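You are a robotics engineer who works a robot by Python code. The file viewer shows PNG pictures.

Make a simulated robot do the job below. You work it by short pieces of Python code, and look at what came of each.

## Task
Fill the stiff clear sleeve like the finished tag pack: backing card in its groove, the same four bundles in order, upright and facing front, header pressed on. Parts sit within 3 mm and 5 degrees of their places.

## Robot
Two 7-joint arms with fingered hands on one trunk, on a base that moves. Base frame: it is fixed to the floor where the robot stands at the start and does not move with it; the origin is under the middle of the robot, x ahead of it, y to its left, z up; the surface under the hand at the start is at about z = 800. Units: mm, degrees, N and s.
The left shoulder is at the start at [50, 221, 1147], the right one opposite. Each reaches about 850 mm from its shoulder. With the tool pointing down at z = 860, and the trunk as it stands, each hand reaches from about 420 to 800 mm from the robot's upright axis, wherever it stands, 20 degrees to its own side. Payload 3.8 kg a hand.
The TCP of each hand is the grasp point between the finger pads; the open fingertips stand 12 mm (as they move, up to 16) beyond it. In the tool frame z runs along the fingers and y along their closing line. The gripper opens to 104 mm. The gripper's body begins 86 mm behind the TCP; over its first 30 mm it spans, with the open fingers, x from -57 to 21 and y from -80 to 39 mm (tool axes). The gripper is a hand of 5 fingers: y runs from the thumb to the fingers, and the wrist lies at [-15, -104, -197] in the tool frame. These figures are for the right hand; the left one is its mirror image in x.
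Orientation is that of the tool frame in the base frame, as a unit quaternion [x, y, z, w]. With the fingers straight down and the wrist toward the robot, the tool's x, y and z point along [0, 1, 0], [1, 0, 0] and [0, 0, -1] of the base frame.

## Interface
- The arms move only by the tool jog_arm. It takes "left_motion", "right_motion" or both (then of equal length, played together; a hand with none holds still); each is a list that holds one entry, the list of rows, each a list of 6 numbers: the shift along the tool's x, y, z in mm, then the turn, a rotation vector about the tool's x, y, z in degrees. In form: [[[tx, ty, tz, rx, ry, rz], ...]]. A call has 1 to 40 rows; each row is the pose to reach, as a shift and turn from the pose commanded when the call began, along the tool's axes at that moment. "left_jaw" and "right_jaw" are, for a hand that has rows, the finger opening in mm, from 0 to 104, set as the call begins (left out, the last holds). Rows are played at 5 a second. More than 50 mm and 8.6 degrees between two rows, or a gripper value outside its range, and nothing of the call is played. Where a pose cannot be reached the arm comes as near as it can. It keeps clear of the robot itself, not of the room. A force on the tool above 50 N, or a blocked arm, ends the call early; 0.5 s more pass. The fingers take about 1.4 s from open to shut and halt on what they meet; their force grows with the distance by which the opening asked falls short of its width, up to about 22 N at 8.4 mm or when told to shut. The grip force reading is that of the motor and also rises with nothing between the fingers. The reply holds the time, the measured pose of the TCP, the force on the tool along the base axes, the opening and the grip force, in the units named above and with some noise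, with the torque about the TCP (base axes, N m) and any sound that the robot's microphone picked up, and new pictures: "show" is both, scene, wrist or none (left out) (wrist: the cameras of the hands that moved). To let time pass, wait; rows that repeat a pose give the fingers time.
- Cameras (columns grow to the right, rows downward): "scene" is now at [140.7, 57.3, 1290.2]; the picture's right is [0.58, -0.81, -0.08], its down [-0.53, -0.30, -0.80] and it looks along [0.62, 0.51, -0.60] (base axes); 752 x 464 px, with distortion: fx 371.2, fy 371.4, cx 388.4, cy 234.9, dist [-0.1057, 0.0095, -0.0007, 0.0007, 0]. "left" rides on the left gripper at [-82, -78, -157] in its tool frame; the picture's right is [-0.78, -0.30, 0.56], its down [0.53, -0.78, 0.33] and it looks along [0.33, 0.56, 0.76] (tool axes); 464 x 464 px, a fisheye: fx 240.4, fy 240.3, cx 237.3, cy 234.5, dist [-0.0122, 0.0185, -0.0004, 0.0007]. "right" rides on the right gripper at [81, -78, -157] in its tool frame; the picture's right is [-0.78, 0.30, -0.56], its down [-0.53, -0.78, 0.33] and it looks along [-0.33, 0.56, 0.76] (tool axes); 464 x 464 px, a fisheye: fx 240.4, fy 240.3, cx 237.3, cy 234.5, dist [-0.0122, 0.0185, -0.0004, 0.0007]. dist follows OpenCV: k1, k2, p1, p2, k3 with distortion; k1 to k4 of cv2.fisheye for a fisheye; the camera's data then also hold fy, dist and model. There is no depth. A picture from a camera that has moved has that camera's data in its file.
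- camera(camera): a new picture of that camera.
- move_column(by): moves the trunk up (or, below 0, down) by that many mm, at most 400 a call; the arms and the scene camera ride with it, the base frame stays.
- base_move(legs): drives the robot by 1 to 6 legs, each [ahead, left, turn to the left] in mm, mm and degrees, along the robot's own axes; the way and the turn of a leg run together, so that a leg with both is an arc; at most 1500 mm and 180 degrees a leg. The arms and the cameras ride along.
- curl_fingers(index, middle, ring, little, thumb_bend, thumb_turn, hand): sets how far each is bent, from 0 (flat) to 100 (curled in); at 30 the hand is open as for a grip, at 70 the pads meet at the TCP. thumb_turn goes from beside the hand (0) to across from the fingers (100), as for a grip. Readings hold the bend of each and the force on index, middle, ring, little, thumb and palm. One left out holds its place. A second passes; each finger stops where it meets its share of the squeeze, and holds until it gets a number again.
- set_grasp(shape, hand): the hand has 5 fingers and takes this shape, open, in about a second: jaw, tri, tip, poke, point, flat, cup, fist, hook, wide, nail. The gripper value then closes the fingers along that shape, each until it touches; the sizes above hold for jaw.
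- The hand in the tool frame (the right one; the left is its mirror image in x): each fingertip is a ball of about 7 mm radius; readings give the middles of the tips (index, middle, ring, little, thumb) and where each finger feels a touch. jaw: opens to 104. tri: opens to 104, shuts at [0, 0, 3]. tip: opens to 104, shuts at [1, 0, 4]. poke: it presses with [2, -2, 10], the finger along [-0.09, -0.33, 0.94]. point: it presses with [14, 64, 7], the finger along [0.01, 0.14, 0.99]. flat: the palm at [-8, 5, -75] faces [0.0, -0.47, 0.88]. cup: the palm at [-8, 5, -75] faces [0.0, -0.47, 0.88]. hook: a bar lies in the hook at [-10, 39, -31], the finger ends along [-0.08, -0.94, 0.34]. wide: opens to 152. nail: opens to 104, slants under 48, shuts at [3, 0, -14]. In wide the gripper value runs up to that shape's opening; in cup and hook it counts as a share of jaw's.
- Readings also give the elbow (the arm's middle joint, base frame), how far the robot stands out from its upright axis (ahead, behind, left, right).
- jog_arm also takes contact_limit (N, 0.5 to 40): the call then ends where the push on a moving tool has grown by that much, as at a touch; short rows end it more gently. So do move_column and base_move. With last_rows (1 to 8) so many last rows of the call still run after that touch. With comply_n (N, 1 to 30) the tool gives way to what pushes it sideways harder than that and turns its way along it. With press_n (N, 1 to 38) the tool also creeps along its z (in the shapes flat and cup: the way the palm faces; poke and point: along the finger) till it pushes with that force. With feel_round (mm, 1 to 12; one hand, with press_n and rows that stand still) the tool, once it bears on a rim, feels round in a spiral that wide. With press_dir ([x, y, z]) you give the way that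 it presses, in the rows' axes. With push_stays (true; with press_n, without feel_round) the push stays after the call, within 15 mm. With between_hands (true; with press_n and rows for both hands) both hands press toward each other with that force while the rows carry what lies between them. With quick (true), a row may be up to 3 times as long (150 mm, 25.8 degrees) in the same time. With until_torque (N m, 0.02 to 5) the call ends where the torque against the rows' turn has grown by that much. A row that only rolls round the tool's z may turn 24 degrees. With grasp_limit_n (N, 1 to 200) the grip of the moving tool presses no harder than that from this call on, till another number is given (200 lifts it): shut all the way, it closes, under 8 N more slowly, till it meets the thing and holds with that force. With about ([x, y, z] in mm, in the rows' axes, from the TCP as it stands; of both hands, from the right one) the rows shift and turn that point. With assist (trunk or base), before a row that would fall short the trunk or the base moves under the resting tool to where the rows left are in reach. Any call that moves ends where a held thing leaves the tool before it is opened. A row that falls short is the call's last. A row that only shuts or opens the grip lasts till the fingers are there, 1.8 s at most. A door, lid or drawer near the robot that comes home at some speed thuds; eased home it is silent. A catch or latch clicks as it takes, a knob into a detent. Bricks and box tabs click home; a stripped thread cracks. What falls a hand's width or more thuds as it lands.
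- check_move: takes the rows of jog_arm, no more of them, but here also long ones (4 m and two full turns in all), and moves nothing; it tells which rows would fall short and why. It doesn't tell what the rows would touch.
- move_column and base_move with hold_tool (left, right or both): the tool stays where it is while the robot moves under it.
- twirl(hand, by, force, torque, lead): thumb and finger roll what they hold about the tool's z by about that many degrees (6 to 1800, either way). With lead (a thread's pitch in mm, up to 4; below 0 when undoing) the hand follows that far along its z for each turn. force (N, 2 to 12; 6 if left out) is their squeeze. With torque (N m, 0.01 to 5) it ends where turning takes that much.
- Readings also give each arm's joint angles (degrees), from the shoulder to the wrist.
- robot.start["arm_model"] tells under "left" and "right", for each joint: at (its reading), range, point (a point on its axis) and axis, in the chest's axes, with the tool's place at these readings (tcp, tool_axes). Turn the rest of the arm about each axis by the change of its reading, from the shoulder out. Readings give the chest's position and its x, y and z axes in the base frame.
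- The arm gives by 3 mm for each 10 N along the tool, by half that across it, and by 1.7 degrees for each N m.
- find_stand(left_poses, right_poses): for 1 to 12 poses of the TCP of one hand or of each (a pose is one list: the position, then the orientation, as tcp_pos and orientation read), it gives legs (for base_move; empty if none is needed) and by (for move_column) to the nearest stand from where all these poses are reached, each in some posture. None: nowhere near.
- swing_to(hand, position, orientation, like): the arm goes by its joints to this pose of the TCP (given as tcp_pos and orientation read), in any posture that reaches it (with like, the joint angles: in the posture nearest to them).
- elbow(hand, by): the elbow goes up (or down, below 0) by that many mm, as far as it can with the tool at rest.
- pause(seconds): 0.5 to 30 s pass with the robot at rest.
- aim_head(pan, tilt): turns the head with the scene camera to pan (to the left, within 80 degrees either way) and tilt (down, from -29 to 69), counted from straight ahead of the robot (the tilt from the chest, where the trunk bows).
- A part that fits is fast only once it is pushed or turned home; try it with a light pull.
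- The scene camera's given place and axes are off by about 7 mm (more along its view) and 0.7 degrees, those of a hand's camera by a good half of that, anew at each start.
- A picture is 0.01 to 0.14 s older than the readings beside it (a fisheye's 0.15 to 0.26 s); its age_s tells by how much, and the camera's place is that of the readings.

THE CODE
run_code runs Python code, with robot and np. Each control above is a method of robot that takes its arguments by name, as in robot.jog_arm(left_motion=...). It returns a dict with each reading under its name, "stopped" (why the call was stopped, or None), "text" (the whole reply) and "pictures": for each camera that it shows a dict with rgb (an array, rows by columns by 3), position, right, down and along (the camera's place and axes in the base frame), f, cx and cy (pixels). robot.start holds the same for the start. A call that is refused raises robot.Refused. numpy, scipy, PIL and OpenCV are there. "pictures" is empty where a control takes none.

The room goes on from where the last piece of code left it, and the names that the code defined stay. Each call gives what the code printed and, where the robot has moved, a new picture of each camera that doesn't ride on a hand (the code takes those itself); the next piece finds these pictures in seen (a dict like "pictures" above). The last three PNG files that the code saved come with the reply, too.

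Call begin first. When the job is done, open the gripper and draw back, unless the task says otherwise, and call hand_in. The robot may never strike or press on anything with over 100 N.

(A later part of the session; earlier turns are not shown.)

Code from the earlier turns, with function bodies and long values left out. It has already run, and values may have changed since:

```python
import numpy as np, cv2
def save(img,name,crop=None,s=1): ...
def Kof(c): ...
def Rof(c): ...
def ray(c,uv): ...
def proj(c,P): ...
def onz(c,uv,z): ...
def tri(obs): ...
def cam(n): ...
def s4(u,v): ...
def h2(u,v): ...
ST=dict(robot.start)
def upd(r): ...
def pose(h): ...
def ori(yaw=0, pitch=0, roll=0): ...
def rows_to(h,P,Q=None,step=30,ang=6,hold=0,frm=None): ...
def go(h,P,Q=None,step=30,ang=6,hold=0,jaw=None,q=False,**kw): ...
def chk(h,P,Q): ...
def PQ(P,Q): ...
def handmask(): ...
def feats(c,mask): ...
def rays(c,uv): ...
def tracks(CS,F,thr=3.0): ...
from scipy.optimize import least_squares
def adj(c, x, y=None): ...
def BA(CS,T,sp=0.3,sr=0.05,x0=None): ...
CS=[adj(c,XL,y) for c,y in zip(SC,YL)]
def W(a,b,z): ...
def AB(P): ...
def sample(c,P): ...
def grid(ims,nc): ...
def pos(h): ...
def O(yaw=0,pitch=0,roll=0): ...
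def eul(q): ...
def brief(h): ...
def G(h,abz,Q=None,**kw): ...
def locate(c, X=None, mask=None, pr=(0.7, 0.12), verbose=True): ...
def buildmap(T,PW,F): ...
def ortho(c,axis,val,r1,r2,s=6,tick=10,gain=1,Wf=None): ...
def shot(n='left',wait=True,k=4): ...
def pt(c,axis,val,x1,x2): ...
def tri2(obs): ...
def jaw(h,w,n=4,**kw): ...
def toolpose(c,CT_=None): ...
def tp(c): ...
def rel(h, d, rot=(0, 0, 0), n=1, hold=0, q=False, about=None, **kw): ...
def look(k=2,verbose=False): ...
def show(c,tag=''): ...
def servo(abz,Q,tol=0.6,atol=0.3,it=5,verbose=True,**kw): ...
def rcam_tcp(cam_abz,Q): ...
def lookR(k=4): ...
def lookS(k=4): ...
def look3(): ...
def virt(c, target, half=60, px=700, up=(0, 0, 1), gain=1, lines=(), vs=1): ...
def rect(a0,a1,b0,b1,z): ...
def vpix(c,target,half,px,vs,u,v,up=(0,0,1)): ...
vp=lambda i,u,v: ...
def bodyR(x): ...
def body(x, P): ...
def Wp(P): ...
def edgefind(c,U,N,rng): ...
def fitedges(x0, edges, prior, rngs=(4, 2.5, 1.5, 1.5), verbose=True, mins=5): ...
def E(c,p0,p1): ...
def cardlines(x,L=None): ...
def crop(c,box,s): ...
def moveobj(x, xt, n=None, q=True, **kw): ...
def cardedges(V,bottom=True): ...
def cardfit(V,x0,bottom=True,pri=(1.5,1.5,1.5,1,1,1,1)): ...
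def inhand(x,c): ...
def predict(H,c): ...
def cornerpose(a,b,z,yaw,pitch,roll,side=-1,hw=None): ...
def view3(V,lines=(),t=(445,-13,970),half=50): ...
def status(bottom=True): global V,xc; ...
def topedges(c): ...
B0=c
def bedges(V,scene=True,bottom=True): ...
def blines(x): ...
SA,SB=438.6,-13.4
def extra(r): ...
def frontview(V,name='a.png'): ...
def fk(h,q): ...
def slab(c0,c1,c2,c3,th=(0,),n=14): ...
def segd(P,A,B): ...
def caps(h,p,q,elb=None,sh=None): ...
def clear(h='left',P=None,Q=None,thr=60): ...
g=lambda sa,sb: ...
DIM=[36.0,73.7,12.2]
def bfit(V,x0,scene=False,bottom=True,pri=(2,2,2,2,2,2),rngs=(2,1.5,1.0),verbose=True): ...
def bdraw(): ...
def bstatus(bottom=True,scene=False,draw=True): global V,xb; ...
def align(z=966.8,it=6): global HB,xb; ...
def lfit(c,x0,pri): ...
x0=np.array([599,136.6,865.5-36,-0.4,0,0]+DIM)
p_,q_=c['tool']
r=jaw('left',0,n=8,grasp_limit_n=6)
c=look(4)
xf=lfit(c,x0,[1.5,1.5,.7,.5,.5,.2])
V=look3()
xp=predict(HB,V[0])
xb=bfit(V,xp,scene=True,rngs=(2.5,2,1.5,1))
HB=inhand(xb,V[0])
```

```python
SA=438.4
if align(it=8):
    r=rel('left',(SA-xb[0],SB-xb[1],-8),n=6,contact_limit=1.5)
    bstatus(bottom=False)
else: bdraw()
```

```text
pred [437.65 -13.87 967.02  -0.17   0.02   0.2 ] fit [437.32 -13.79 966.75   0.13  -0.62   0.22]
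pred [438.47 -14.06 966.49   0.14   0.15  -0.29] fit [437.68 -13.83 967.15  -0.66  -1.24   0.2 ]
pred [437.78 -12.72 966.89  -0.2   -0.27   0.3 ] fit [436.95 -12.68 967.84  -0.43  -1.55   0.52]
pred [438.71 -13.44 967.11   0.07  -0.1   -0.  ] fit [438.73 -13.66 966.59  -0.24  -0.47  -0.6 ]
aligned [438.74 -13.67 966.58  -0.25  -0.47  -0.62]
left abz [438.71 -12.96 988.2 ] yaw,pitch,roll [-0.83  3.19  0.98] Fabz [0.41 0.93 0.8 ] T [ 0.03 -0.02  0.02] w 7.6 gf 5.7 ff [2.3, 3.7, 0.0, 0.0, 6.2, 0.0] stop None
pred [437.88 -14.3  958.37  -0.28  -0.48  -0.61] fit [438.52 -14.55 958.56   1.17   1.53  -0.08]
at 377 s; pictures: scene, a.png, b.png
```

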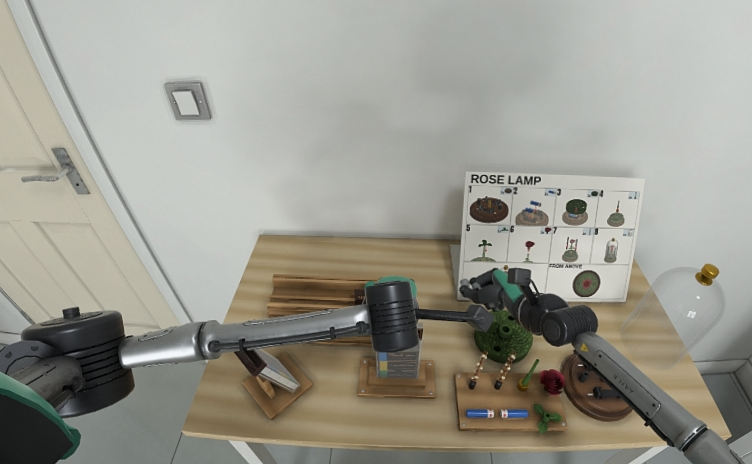

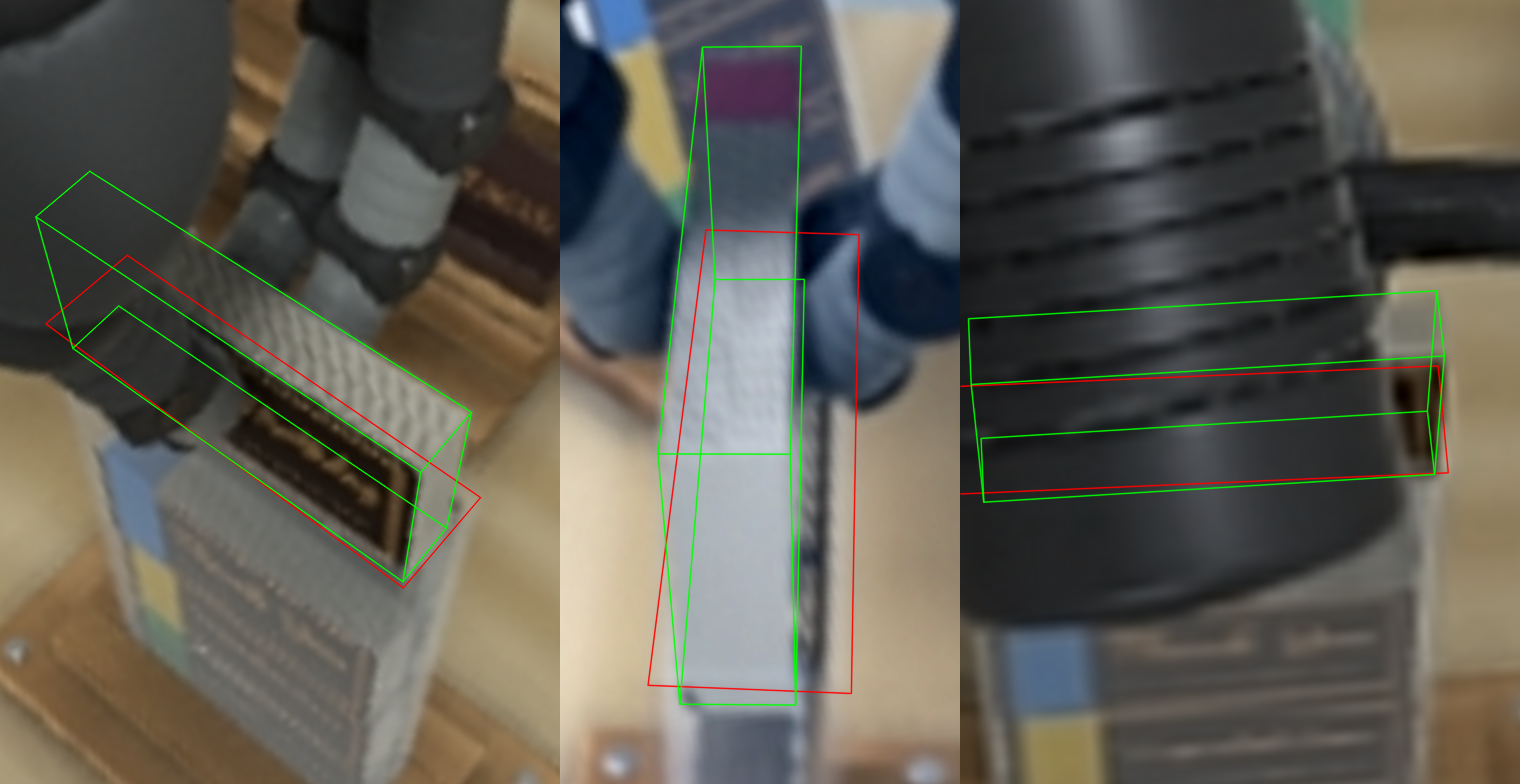

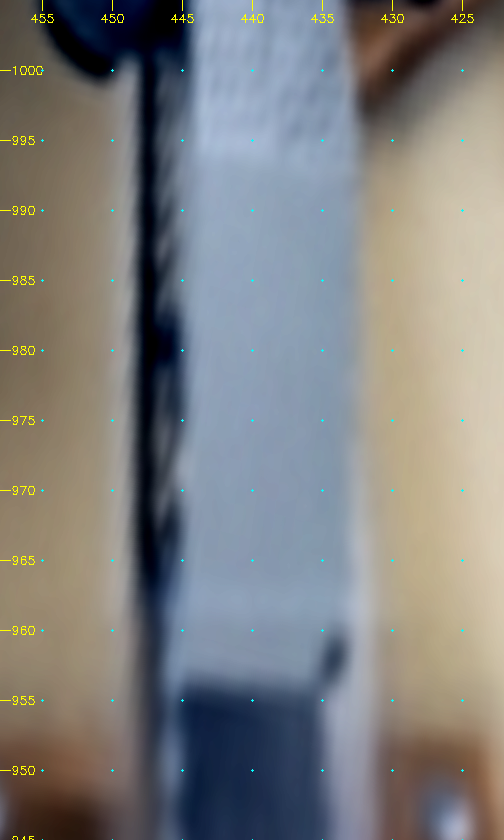

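```python
r=rel('left',(0.6,0.7,-10),n=6,contact_limit=1.5)
bstatus(bottom=False,draw=False); show(V[0])
if xb[2]<952:
    r=jaw('left',30,n=5); extra(r); brief('left')
    r=rel('left',(0,0,35),n=3); extra(r)
    G('left',(510,70,1000),O(0,10))
    V=look3(); frontview(V)
    save(ortho(V[0],'z',961,(422,460),(-62,35),12,gain=1.5),'b.png')
else: bdraw()
```

```text
left abz [441.01 -11.82 976.5 ] yaw,pitch,roll [-0.83  3.19  0.98] Fabz [ 0.42 -0.4  -0.9 ] T [ 0.01 -0.01 -0.02] w 8.0 gf 5.6 ff [2.2, 3.8, 0.0, 0.0, 6.1, 0.1] stop None
pred [439.19 -13.86 948.9   -0.26  -0.5   -0.64] fit [440.42 -14.34 947.93   0.57   0.94  -1.07]
 cam [440.71 -13.03 978.43] [-0.66  3.16  0.81] | tcp [440.96 -12.01 976.6 ] [-0.83  3.19  0.98]
left abz [441.08 -11.94 976.7 ] yaw,pitch,roll [-0.83  3.19  0.98] Fabz [ 0.03 -0.31 -0.6 ] T [ 0.    0.   -0.01] w 29.2 gf 0.2 ff [0.0, 0.1, 0.1, 0.0, 0.0, 0.1] stop None
left abz [ 440.22  -11.65 1013.3 ] yaw,pitch,roll [-0.83  3.27  0.89] Fabz [-0.25  0.26 -0.6 ] T [-0.01  0.02  0.01] w 29.2 gf 0.0 ff [0.0, 0.0, 0.1, 0.0, 0.0, 0.0] stop None
left abz [508.56  68.94 999.4 ] yaw,pitch,roll [ 0.26 10.38  0.08] Fabz [0.24 0.15 0.3 ] T [ 0.02 -0.   -0.03] w 29.2 gf 0.0 ff [0.0, 0.0, 0.0, 0.0, 0.1, 0.0] stop None
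at 385 s; pictures: scene, a.png, b.png
```

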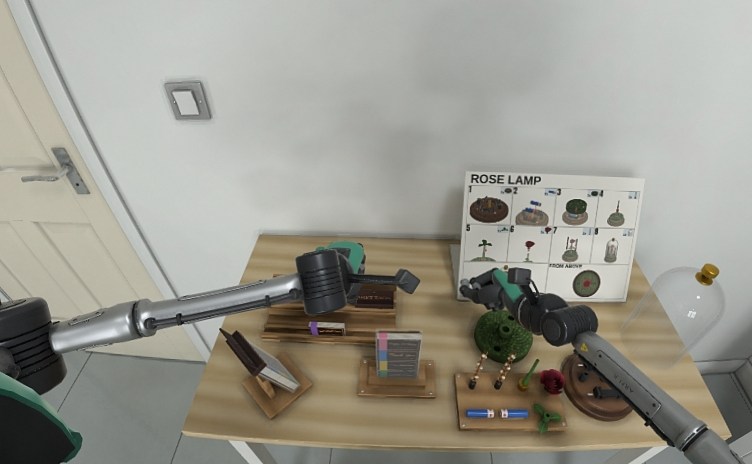

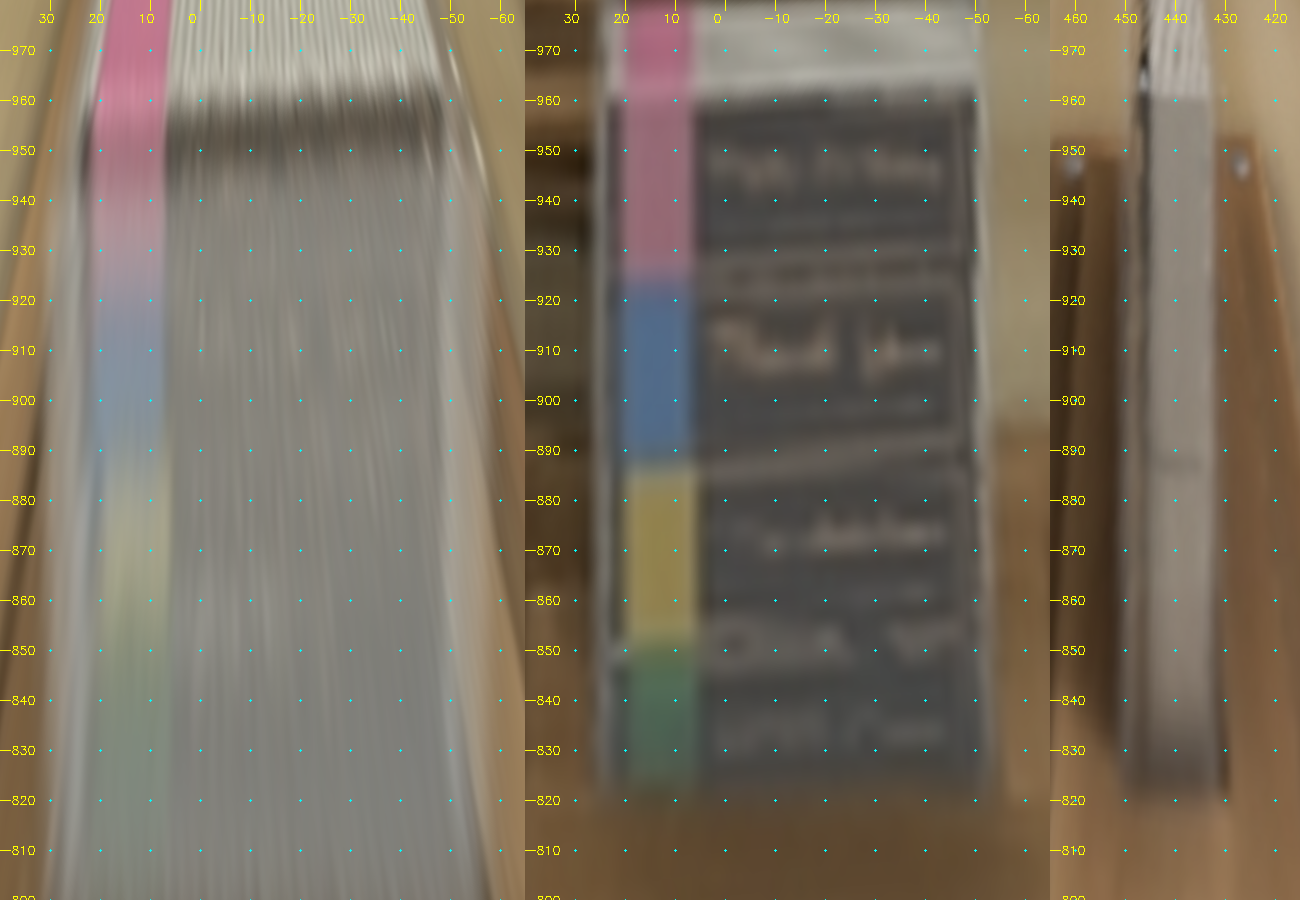

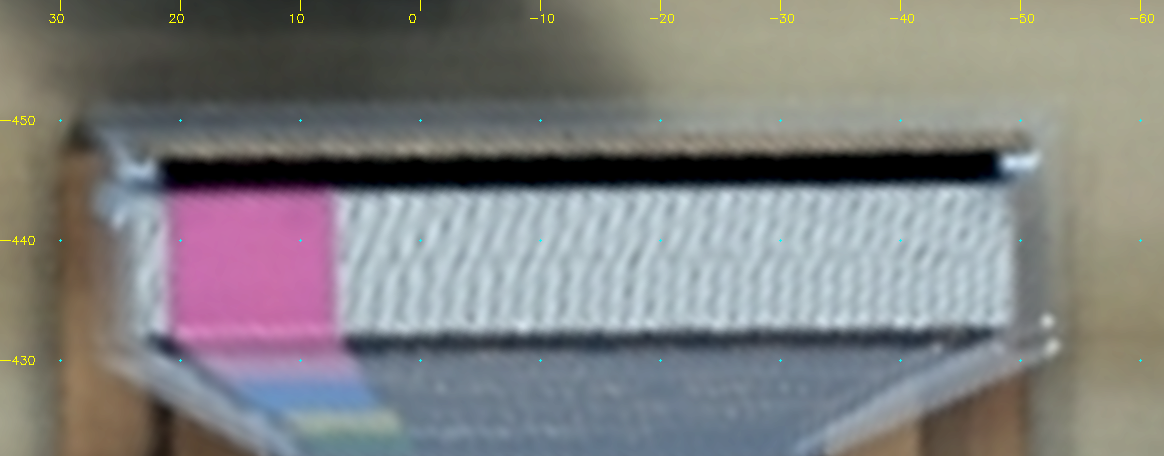

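```python
HV=[]
for P,Q in [((600,120,950),O()),((640,90,950),O(0,-10)),((598,39.5,925),O())]:
    clear('left',P,Q); G('left',P,Q,step=20); HV.append(look(4,True))
save(np.hstack([virt(c,(598,39.5,858),60,560,gain=1.8) for c in HV]),'a.png')
save(np.vstack([np.hstack([ortho(c,'z',850,(575,620),(-15,95),7,gain=2),ortho(c,'a',586,(820,865),(-15,95),7,gain=2)]) for c in HV+[CS[14]]]),'b.png')
save(np.hstack([virt(c,(390,243,970),60,560,gain=1.5) for c in (CS[4],CS[9],CS[18])]),'c.png')
```

```text
clear {}
left abz [599.9  122.21 949.6 ] yaw,pitch,roll [ 0.04 -0.09 -0.07] Fabz [ 0.89  0.32 -0.3 ] T [0.02 0.01 0.01] w 29.2 gf 0.0 ff [0.1, 0.0, 0.1, 0.0, 0.0, 0.1] stop None
locate n 45 med 0.46 y [-1.18 -0.15 -0.29  0.07 -0.07 -0.03]
clear {}
left abz [641.1   88.66 948.9 ] yaw,pitch,roll [  0.11 -10.31  -0.19] Fabz [-0.15  0.24  0.1 ] T [0.01 0.01 0.04] w 29.2 gf 0.0 ff [0.0, 0.1, 0.1, 0.1, 0.1, 0.0] stop None
locate n 23 med 0.49 y [-1.    0.49  0.25  0.26 -0.01  0.02]
clear {}
left abz [598.66  39.06 927.3 ] yaw,pitch,roll [-0.28  0.14 -0.18] Fabz [ 0.16  0.27 -0.2 ] T [ 0.   -0.04  0.  ] w 29.2 gf 0.1 ff [0.0, 0.0, 0.0, 0.0, 0.0, 0.0] stop None
locate n 60 med 0.27 y [-1.02  0.26  0.51  0.1  -0.07 -0.09]
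at 391 s; pictures: scene, a.png, b.png, c.png
```

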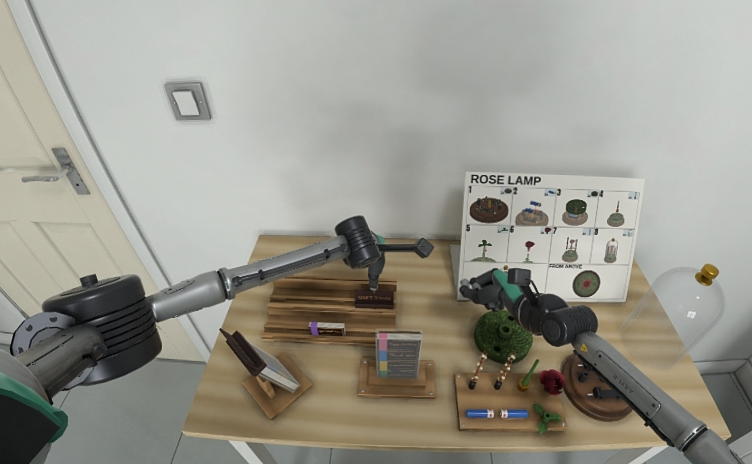

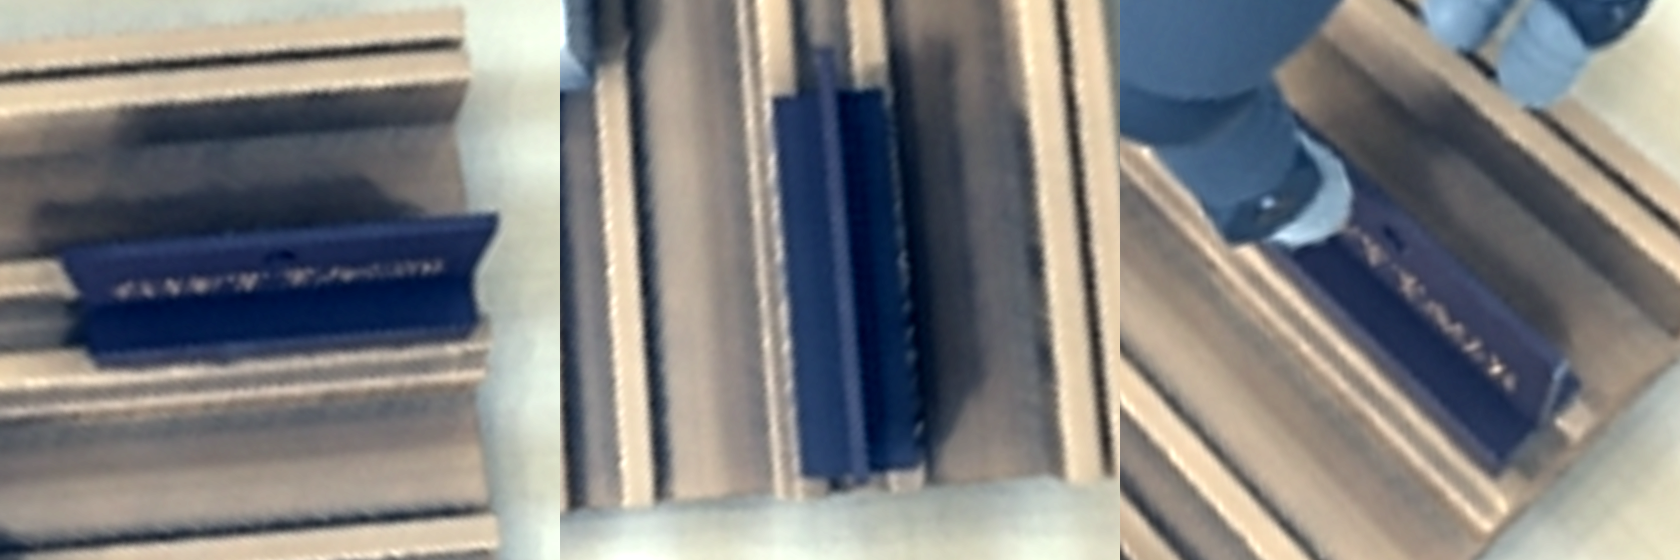

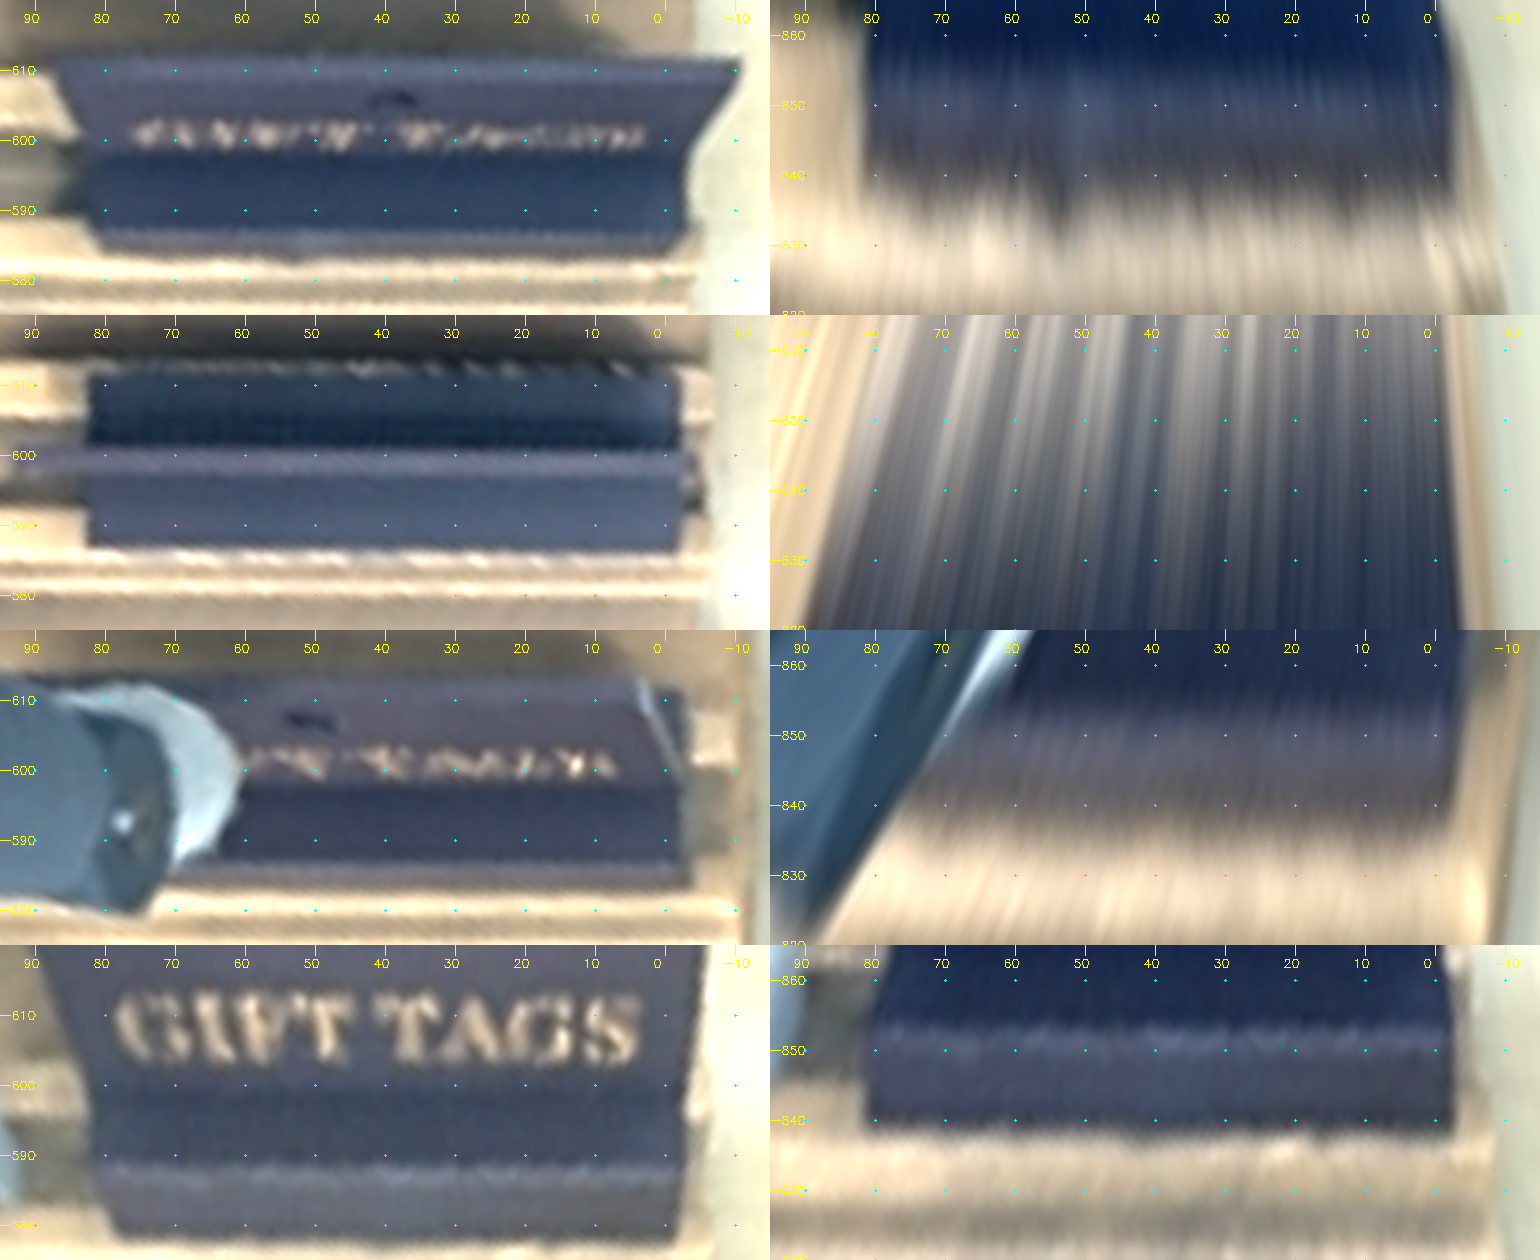

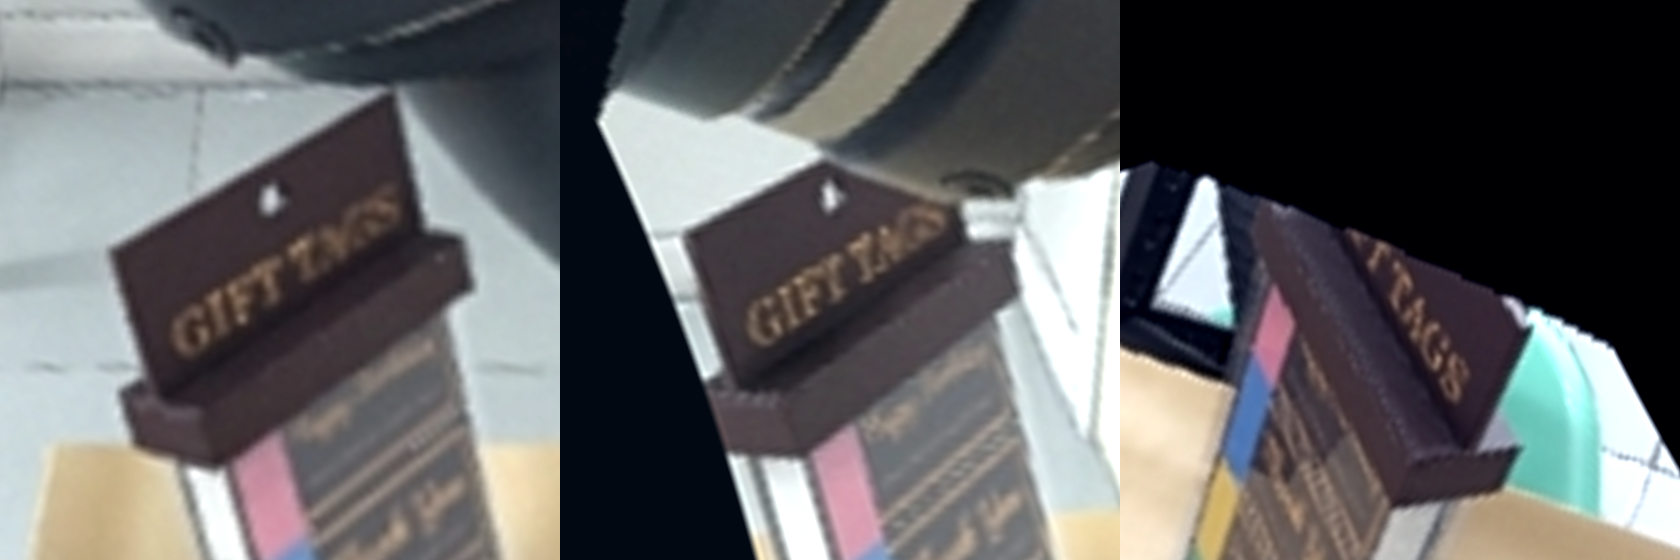

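```python
# header frame: origin = middle of the cap's lower rim ; dims L,T,Hc,Ht,tt
def hp(sa,sb,lev,tab=False):
    return lambda x:(sa*(x[10] if tab else x[7])/2,sb*x[6]/2,(0,x[8],x[9])[lev] if lev in(0,1,2) else lev*0)
def hq(sa,sb,t,tab=False):
    return lambda x:(sa*(x[10] if tab else x[7])/2,sb*x[6]/2,(x[8]+t*(x[9]-x[8])) if tab else t*x[8])
def hlines(x):
    L,T,Hc,Ht,tt=x[6:11]; col=(0,255,0)
    o=[(body(x,rect(-T/2,T/2,-L/2,L/2,z)),col) for z in (0,Hc)]+[(body(x,rect(-tt/2,tt/2,-L/2,L/2,Ht)),col)]
    return o+[(body(x,[(a,b,0),(a,b,Hc)]),col) for a,b in((-T/2,-L/2),(T/2,-L/2),(-T/2,L/2))]+[(body(x,[(a,b,Hc),(a,b,Ht)]),col) for a,b in((-tt/2,-L/2),(tt/2,-L/2),(-tt/2,L/2))]
ed=[]
for c in (HV[0],CS[14],CS[13]):
    ed+=[E(c,hq(-1,.9,0),hq(-1,-.9,0)),E(c,hq(1,.9,1,1),hq(1,-.9,1,1)),E(c,hq(-1,-1,.2,1),hq(-1,-1,.9,1)),E(c,hq(-1,1,.2,1),hq(-1,1,.9,1))]
for c in (CS[14],CS[13]): ed+=[E(c,hq(-1,.9,1),hq(-1,-.9,1))]
c=HV[1]; ed+=[E(c,hq(-1,.9,1),hq(-1,-.9,1)),E(c,hq(1,.9,1),hq(1,-.9,1)),E(c,hq(-.9,1,1),hq(-.3,1,1)),E(c,hq(.9,1,1),hq(.3,1,1)),E(c,hq(-.9,-1,1),hq(-.3,-1,1)),E(c,hq(.9,-1,1),hq(.3,-1,1))]
c=HV[2]; ed+=[E(c,hq(-1,.5,0),hq(-1,-.9,0)),E(c,hq(1,.3,1,1),hq(1,-.8,1,1))]
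xh=fitedges([599,40,838,-0.3,0,0,84.6,25.4,14.5,49,3],ed,[1,1,1,.5,.2,.2,.5,.4,.7,1,.1],rngs=(1.5,1.2,1),mins=3); print(xh)
save(np.hstack([virt(c,(598,39.5,858),55,560,gain=1.5,lines=hlines(xh)) for c in (HV[0],HV[2],CS[14])]),'a.png')
```

```text
fit [598.56  40.19 837.77  -0.52  -4.63  -0.56  88.55  27.06  14.03  48.12  -5.66] [(47, 0.01, 0.09), (55, 0.05, 0.11), (2, -0.23, 0.23), (5, 0.42, 0.52), (49, 0.04, 0.08), (55, -0.06, 0.18), (12, -0.03, 0.07), (11, -0.04, 0.1), (45, 0.02, 0.13), (50, 0.08, 0.12), (10, 0.0, 0.04), (9, 0.03, 0.06), (51, -0.0, 0.07), (47, 0.01, 0.05), (49, 0.03, 0.04), (48, 0.02, 0.1), (2, -0.96, 0.96), (4, 1.25, 1.25), (5, -1.23, 1.23), (5, -1.22, 1.22), (37, -0.13, 0.14), (33, -0.32, 0.35)]
[598.56  40.19 837.77  -0.52  -4.63  -0.56  88.55  27.06  14.03  48.12  -5.66]
at 391 s; pictures: a.png
```

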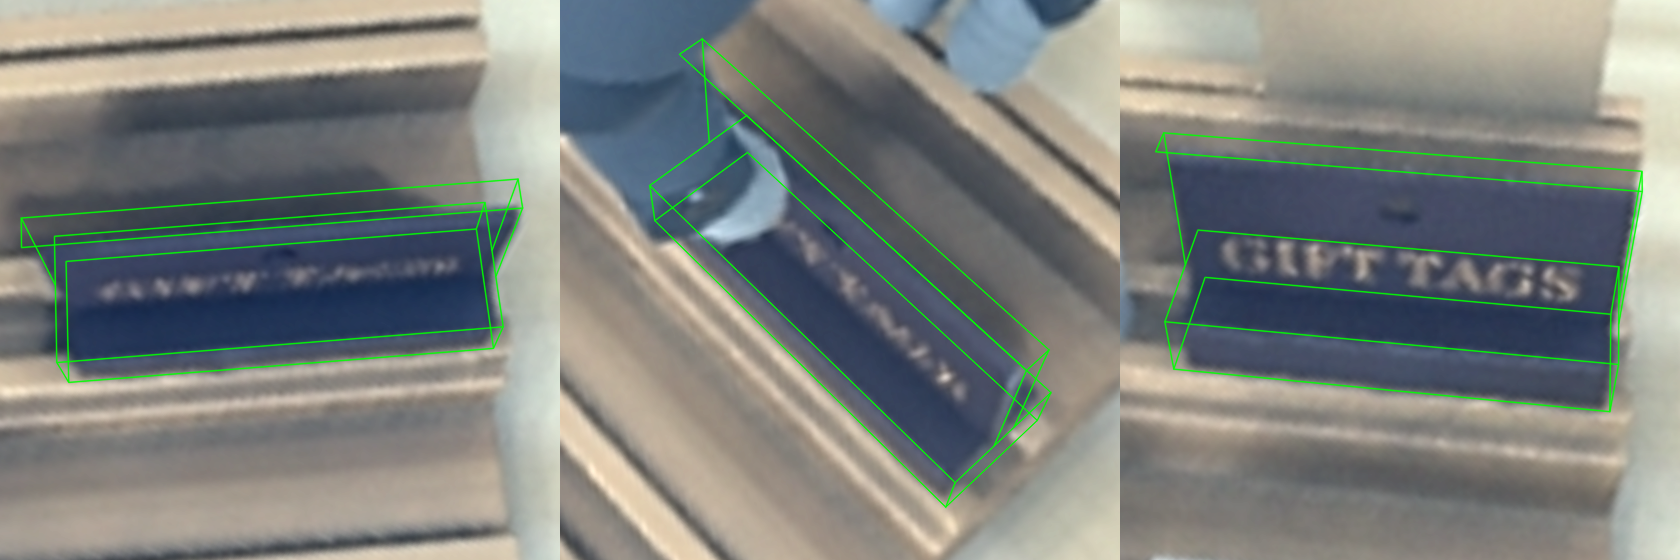

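```python
def fitedges(x0,edges,prior,rngs=(4,2.5,1.5,1.5),verbose=True,mins=5):
    x=np.array(x0,float); x0=np.array(x0,float)
    for rng in rngs:
        obs=[]
        for c,fn in edges:
            P0,P1=fn(x); L=np.linalg.norm(np.diff(proj(c,Wp([P0,P1])),axis=0)); t=np.linspace(0,1,max(4,int(L/1.5)))[:,None]
            U=proj(c,Wp(P0+(P1-P0)*t)); D=np.gradient(U,axis=0); D/=np.linalg.norm(D,axis=1)[:,None]; N=np.c_[-D[:,1],D[:,0]]
            off,g=edgefind(c,U,N,rng); ok=g>mins
            obs.append((c,fn,t[ok],(U+N*off[:,None])[ok],N[ok]))
        def parts(x):
            o=[]
            for c,fn,t,U,N in obs:
                P0,P1=fn(x); o.append(((proj(c,Wp(P0+(P1-P0)*t))-U)*N).sum(1) if len(t) else np.zeros(0))
            return o
        def f(x):
            o=[np.sign(e)*np.sqrt(np.log1p((e/0.4)**2))*np.sqrt(min(1,6/max(1,len(e)))) for e in parts(x)]
            return np.r_[np.concatenate(o),(x-x0)/np.array(prior)]
        x=least_squares(f,x).x
    if verbose: print('fit',x,[(len(e),round(float(np.median(e)),2)) if len(e) else 0 for e in parts(x)])
    return x
xh=fitedges([599,40,838,-0.3,0,0,84.6,25.4,14.5,49,3],ed,[1,1,1,.5,.1,.1,.5,.4,.7,1,.1],rngs=(1.5,1.2,1),mins=3)
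save(np.hstack([virt(c,(598,39.5,858),55,560,gain=1.5,lines=hlines(xh)) for c in (HV[0],HV[2],CS[14])]),'a.png')
```

```text
fit [598.39  39.61 837.88  -0.27  -0.     0.02  84.61  25.47  15.53  47.77   2.98] [(45, -0.22), (53, -0.06), (5, 0.06), (4, -0.1), (47, 0.08), (52, -0.04), (10, -0.22), (10, -0.01), (43, 0.05), (48, 0.08), (8, -0.19), (8, 0.15), (49, 0.07), (45, 0.11), (47, 0.46), (42, 0.18), (4, 0.01), (4, 0.1), (4, 0.42), (4, -0.44), (35, -0.36), (32, -0.42)]
at 391 s; pictures: a.png
```

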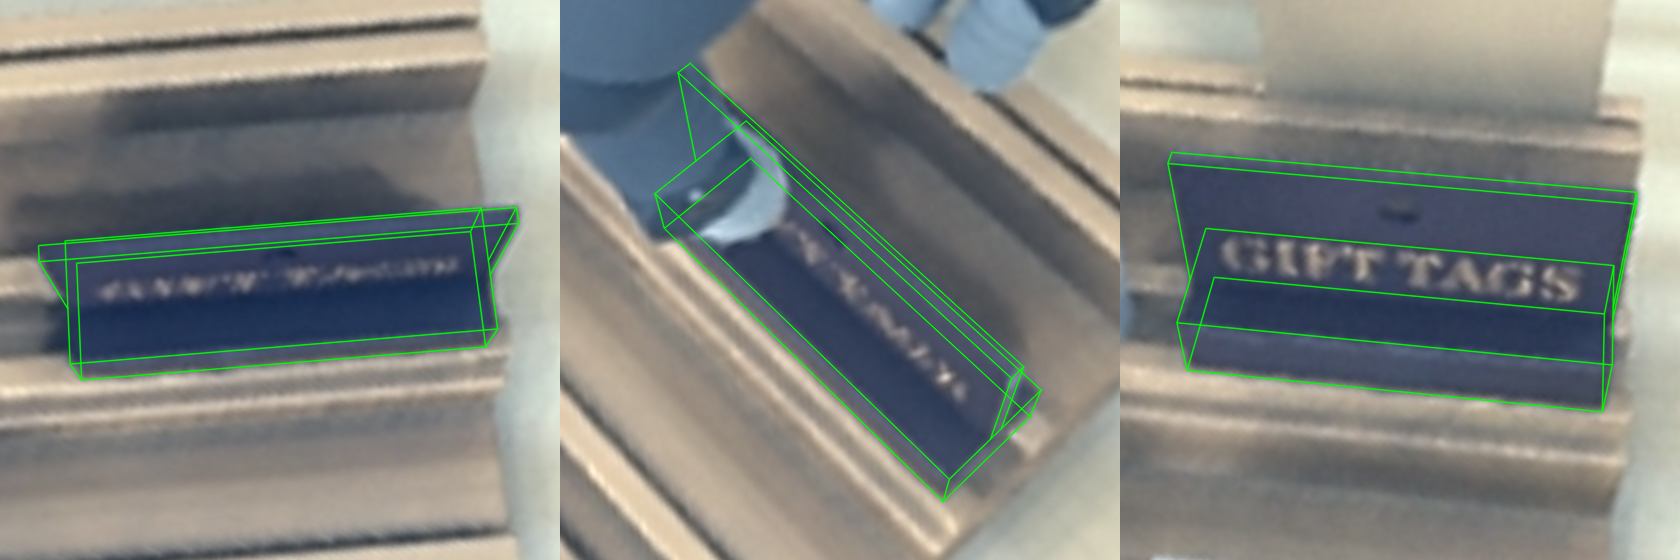

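```python
HD=[84.6,25.5,15.5,47.8,3.0]
jaw('left',24)
c=servo((599,39.7,900),O(-0.3),it=2,tol=0.7,contact_limit=3); clear()
r=rel('left',(0,0,-30),n=10,contact_limit=2); clear()
c=look(4,True); show(c)
def hfit(x0,edges,pri,rngs=(2,1.5,1),verbose=True,mins=3):
    ed=[(cc,(lambda fn:(lambda x:fn(np.r_[x,HD])))(fn)) for cc,fn in edges]
    return np.r_[fitedges(x0[:6],ed,pri,rngs=rngs,verbose=verbose,mins=mins),HD]
def hl_edges(c): return [E(c,hq(-1,-.15,0),hq(-1,-.95,0)),E(c,hq(1,-.55,1,1),hq(1,-.95,1,1)),E(c,hq(-.8,-1,0),hq(.8,-1,0)),E(c,hq(1,-1,.2,1),hq(1,-1,.9,1)),E(c,hq(1,-1,.1),hq(1,-1,.9))]
xf=hfit(xh,hl_edges(c),[1.5,1.5,.7,.3,.2,.2])
p_,q_=c['tool']; print('tip mid',AB(p_+q_.apply([0,-0.5,3.5])),'header',xf[:6])
save(virt(c,(598,30,858),55,800,gain=1.3,lines=hlines(xf)),'a.png')
```

```text
servo 1 cam [599.    40.07 899.48] [-0.26  0.04 -0.17] | tcp [599.19  40.07 898.7 ] [-0.21  0.07 -0.09]
clear {}
left abz [599.18  40.49 867.7 ] yaw,pitch,roll [-0.37 -0.    0.  ] Fabz [0.14 0.17 0.5 ] T [0.01 0.02 0.  ] w 24.5 gf 0.0 ff [0.0, 0.0, 0.0, 0.0, 0.0, 0.0] stop None
clear {'palm-header': 33}
locate n 18 med 0.36 y [ 0.94 -0.35  0.74 -0.31 -0.03 -0.05]
 cam [599.87  39.29 868.93] [-0.07 -0.09 -0.12] | tcp [599.3   40.56 867.9 ] [-0.37 -0.    0.  ]
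fit [597.84  39.68 838.53  -0.21  -0.18  -0.06] [(26, -0.27), (16, 0.21), (15, 1.08), (9, 0.1), (4, -0.31)]
tip mid [599.36  39.29 865.43] header [597.84  39.68 838.53  -0.21  -0.18  -0.06]
at 397 s; pictures: scene, a.png
```

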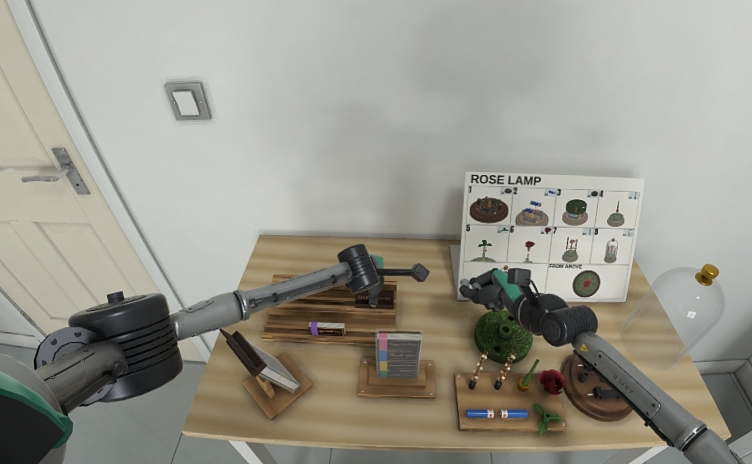

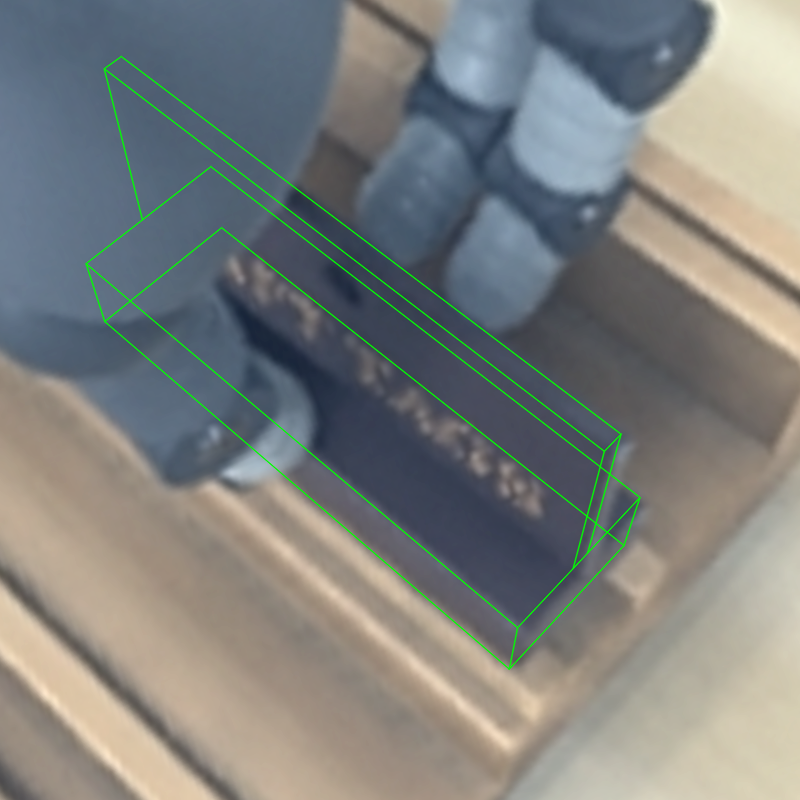

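```python
jaw('left',10,n=3,grasp_limit_n=7)
r=jaw('left',0,n=7,grasp_limit_n=7); brief('left'); print(ST['left_fingertips'],ST['left_touch'])
r=jaw('left',0,n=5,grasp_limit_n=200); brief('left'); print(ST['left_fingertips'],ST['left_touch'])
H0=look(4)
r=rel('left',(0,0,20),n=5,contact_limit=4); print(ST['left_fingertips'],ST['left_touch'])
c=look(4)
save(np.hstack([crop(H0,(200,210,340,340),6),crop(c,(200,210,340,340),6)]),'a.png')
```

```text
left abz [599.34  40.76 867.9 ] yaw,pitch,roll [-0.37 -0.    0.  ] Fabz [0.48 0.31 0.8 ] T [0.   0.02 0.02] w 0.1 gf 7.5 ff [3.2, 3.5, 0.0, 0.1, 6.4, 0.0] stop None
[[-9.0, 6.9, 3.6], [8.3, 7.4, 4.6], [25.9, -5.4, -63.5], [36.4, -6.9, -68.6], [0.0, -7.5, 2.9]] [[-9.2, 1.7, 4.1], [9.3, 1.4, 2.5], None, None, [0.0, -0.7, 3.0]]
left abz [599.4   40.54 868.  ] yaw,pitch,roll [-0.37 -0.    0.  ] Fabz [ 0.69  0.36 -0.5 ] T [ 0.02 -0.02  0.01] w 0.1 gf 22.0 ff [8.8, 11.6, 0.0, 0.0, 20.4, 0.0] stop None
[[-10.3, 6.9, 3.1], [6.7, 7.3, 2.9], [24.6, -4.5, -65.5], [37.6, -6.7, -70.1], [-0.9, -6.7, 3.2]] [[-8.3, 0.7, 2.8], [6.6, 2.0, 2.7], None, None, [-0.8, -0.7, 3.4]]
left abz [597.49  41.67 888.5 ] yaw,pitch,roll [-0.28  0.14 -0.18] Fabz [-0.91 -0.42  0.2 ] T [-0.05 -0.02  0.02] w 0.1 gf 22.2 ff [9.7, 12.0, 0.0, 0.0, 21.6, 0.0] stop None
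[[-11.1, 6.0, 2.7], [5.7, 6.7, 2.9], [25.0, -4.9, -66.0], [36.9, -4.7, -71.1], [-0.1, -6.1, 2.0]] [[-10.1, 1.5, 3.2], [5.3, 2.3, 2.7], None, None, [-2.2, -0.5, 3.7]]
at 404 s; pictures: scene, a.png
```

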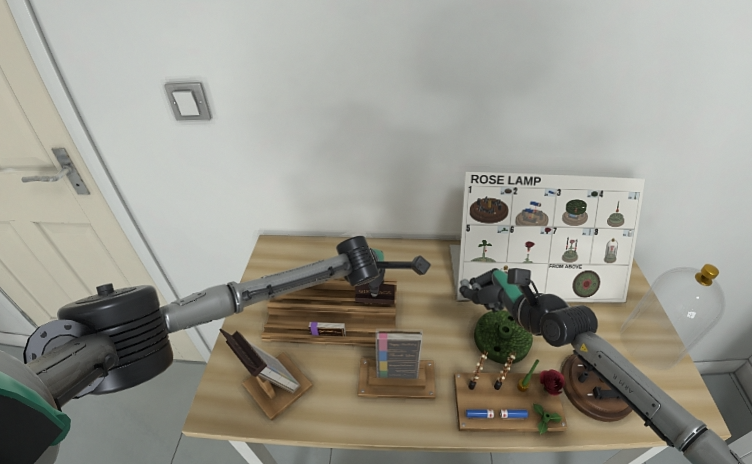

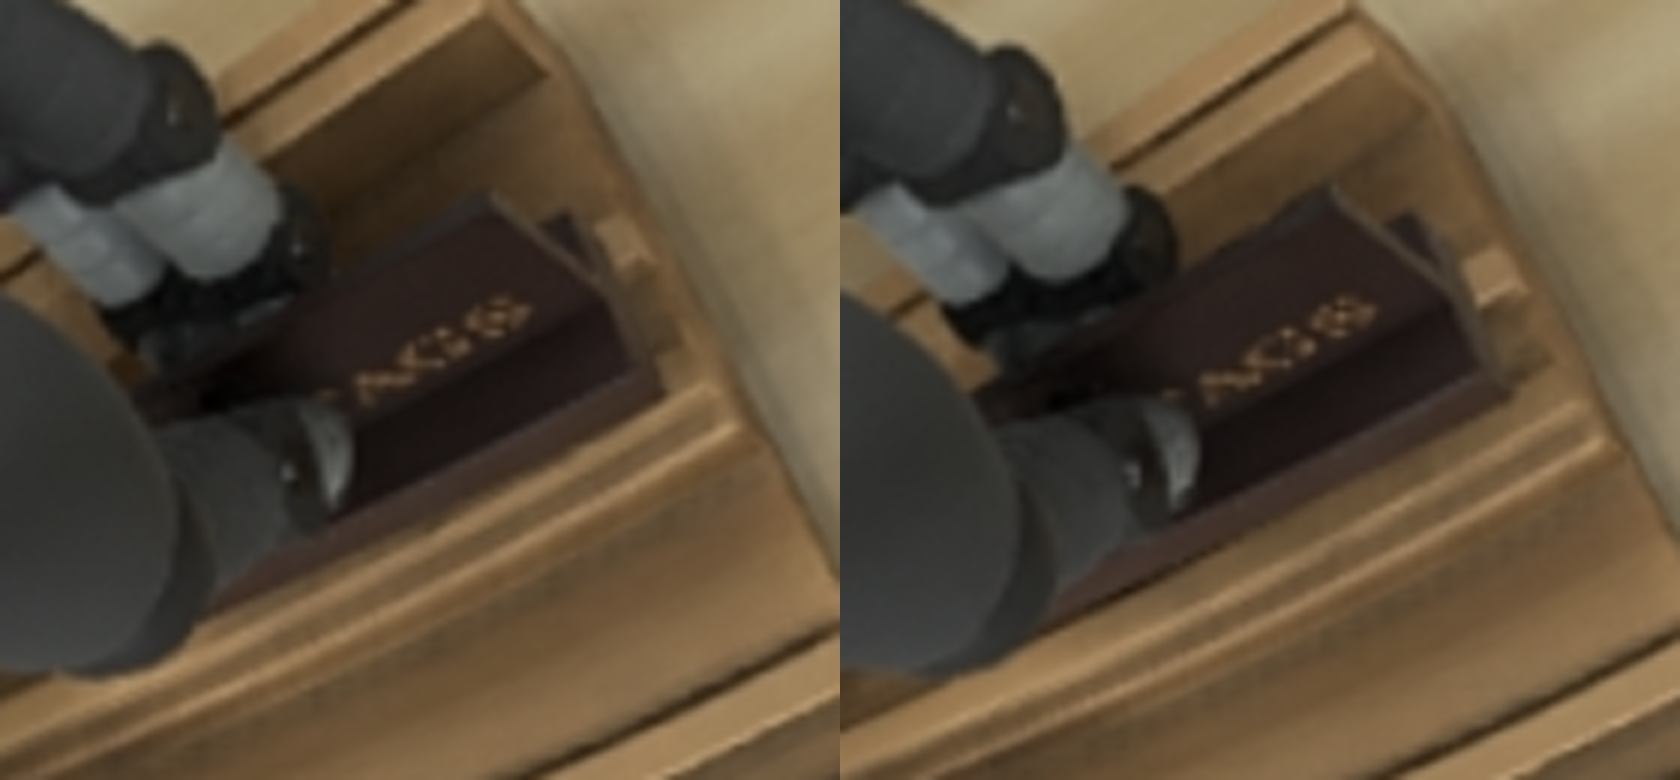

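```python
r=jaw('left',0,n=4,grasp_limit_n=12); brief('left'); print(ST['left_fingertips'])
ims=[]
for i in range(3):
    upd(robot.pause(seconds=1)); c=look(2); print(ST['left_fingertips'],ST['left_finger forces']); ims.append(crop(c,(200,210,340,340),4))
save(np.hstack(ims),'a.png')
```

```text
left abz [597.47  41.57 888.4 ] yaw,pitch,roll [-0.37  0.14 -0.18] Fabz [-0.19 -0.88  0.5 ] T [ 0.01  0.01 -0.02] w 0.1 gf 12.2 ff [5.8, 5.2, 0.0, 0.0, 10.9, 0.0] stop None
[[-8.4, 7.1, 3.7], [9.7, 5.8, 4.0], [25.0, -4.9, -66.0], [36.9, -4.7, -71.1], [-0.7, -5.4, 2.5]]
[[-8.0, 7.4, 3.9], [9.7, 5.8, 4.0], [25.0, -4.9, -66.0], [36.9, -4.7, -71.1], [-0.7, -5.4, 2.5]] [6.2, 5.1, 0.0, 0.1, 11.3, 0.1]
[[-8.9, 7.0, 2.9], [9.7, 5.8, 4.0], [25.0, -4.9, -66.0], [36.9, -4.7, -71.1], [-0.4, -6.2, 3.3]] [5.9, 5.4, 0.0, 0.0, 11.3, 0.0]
[[-8.9, 7.0, 2.9], [9.7, 5.8, 4.0], [25.0, -4.9, -66.0], [36.9, -4.7, -71.1], [-0.4, -6.2, 3.3]] [6.0, 5.4, 0.0, 0.1, 11.3, 0.0]
at 410 s; pictures: scene, a.png
```

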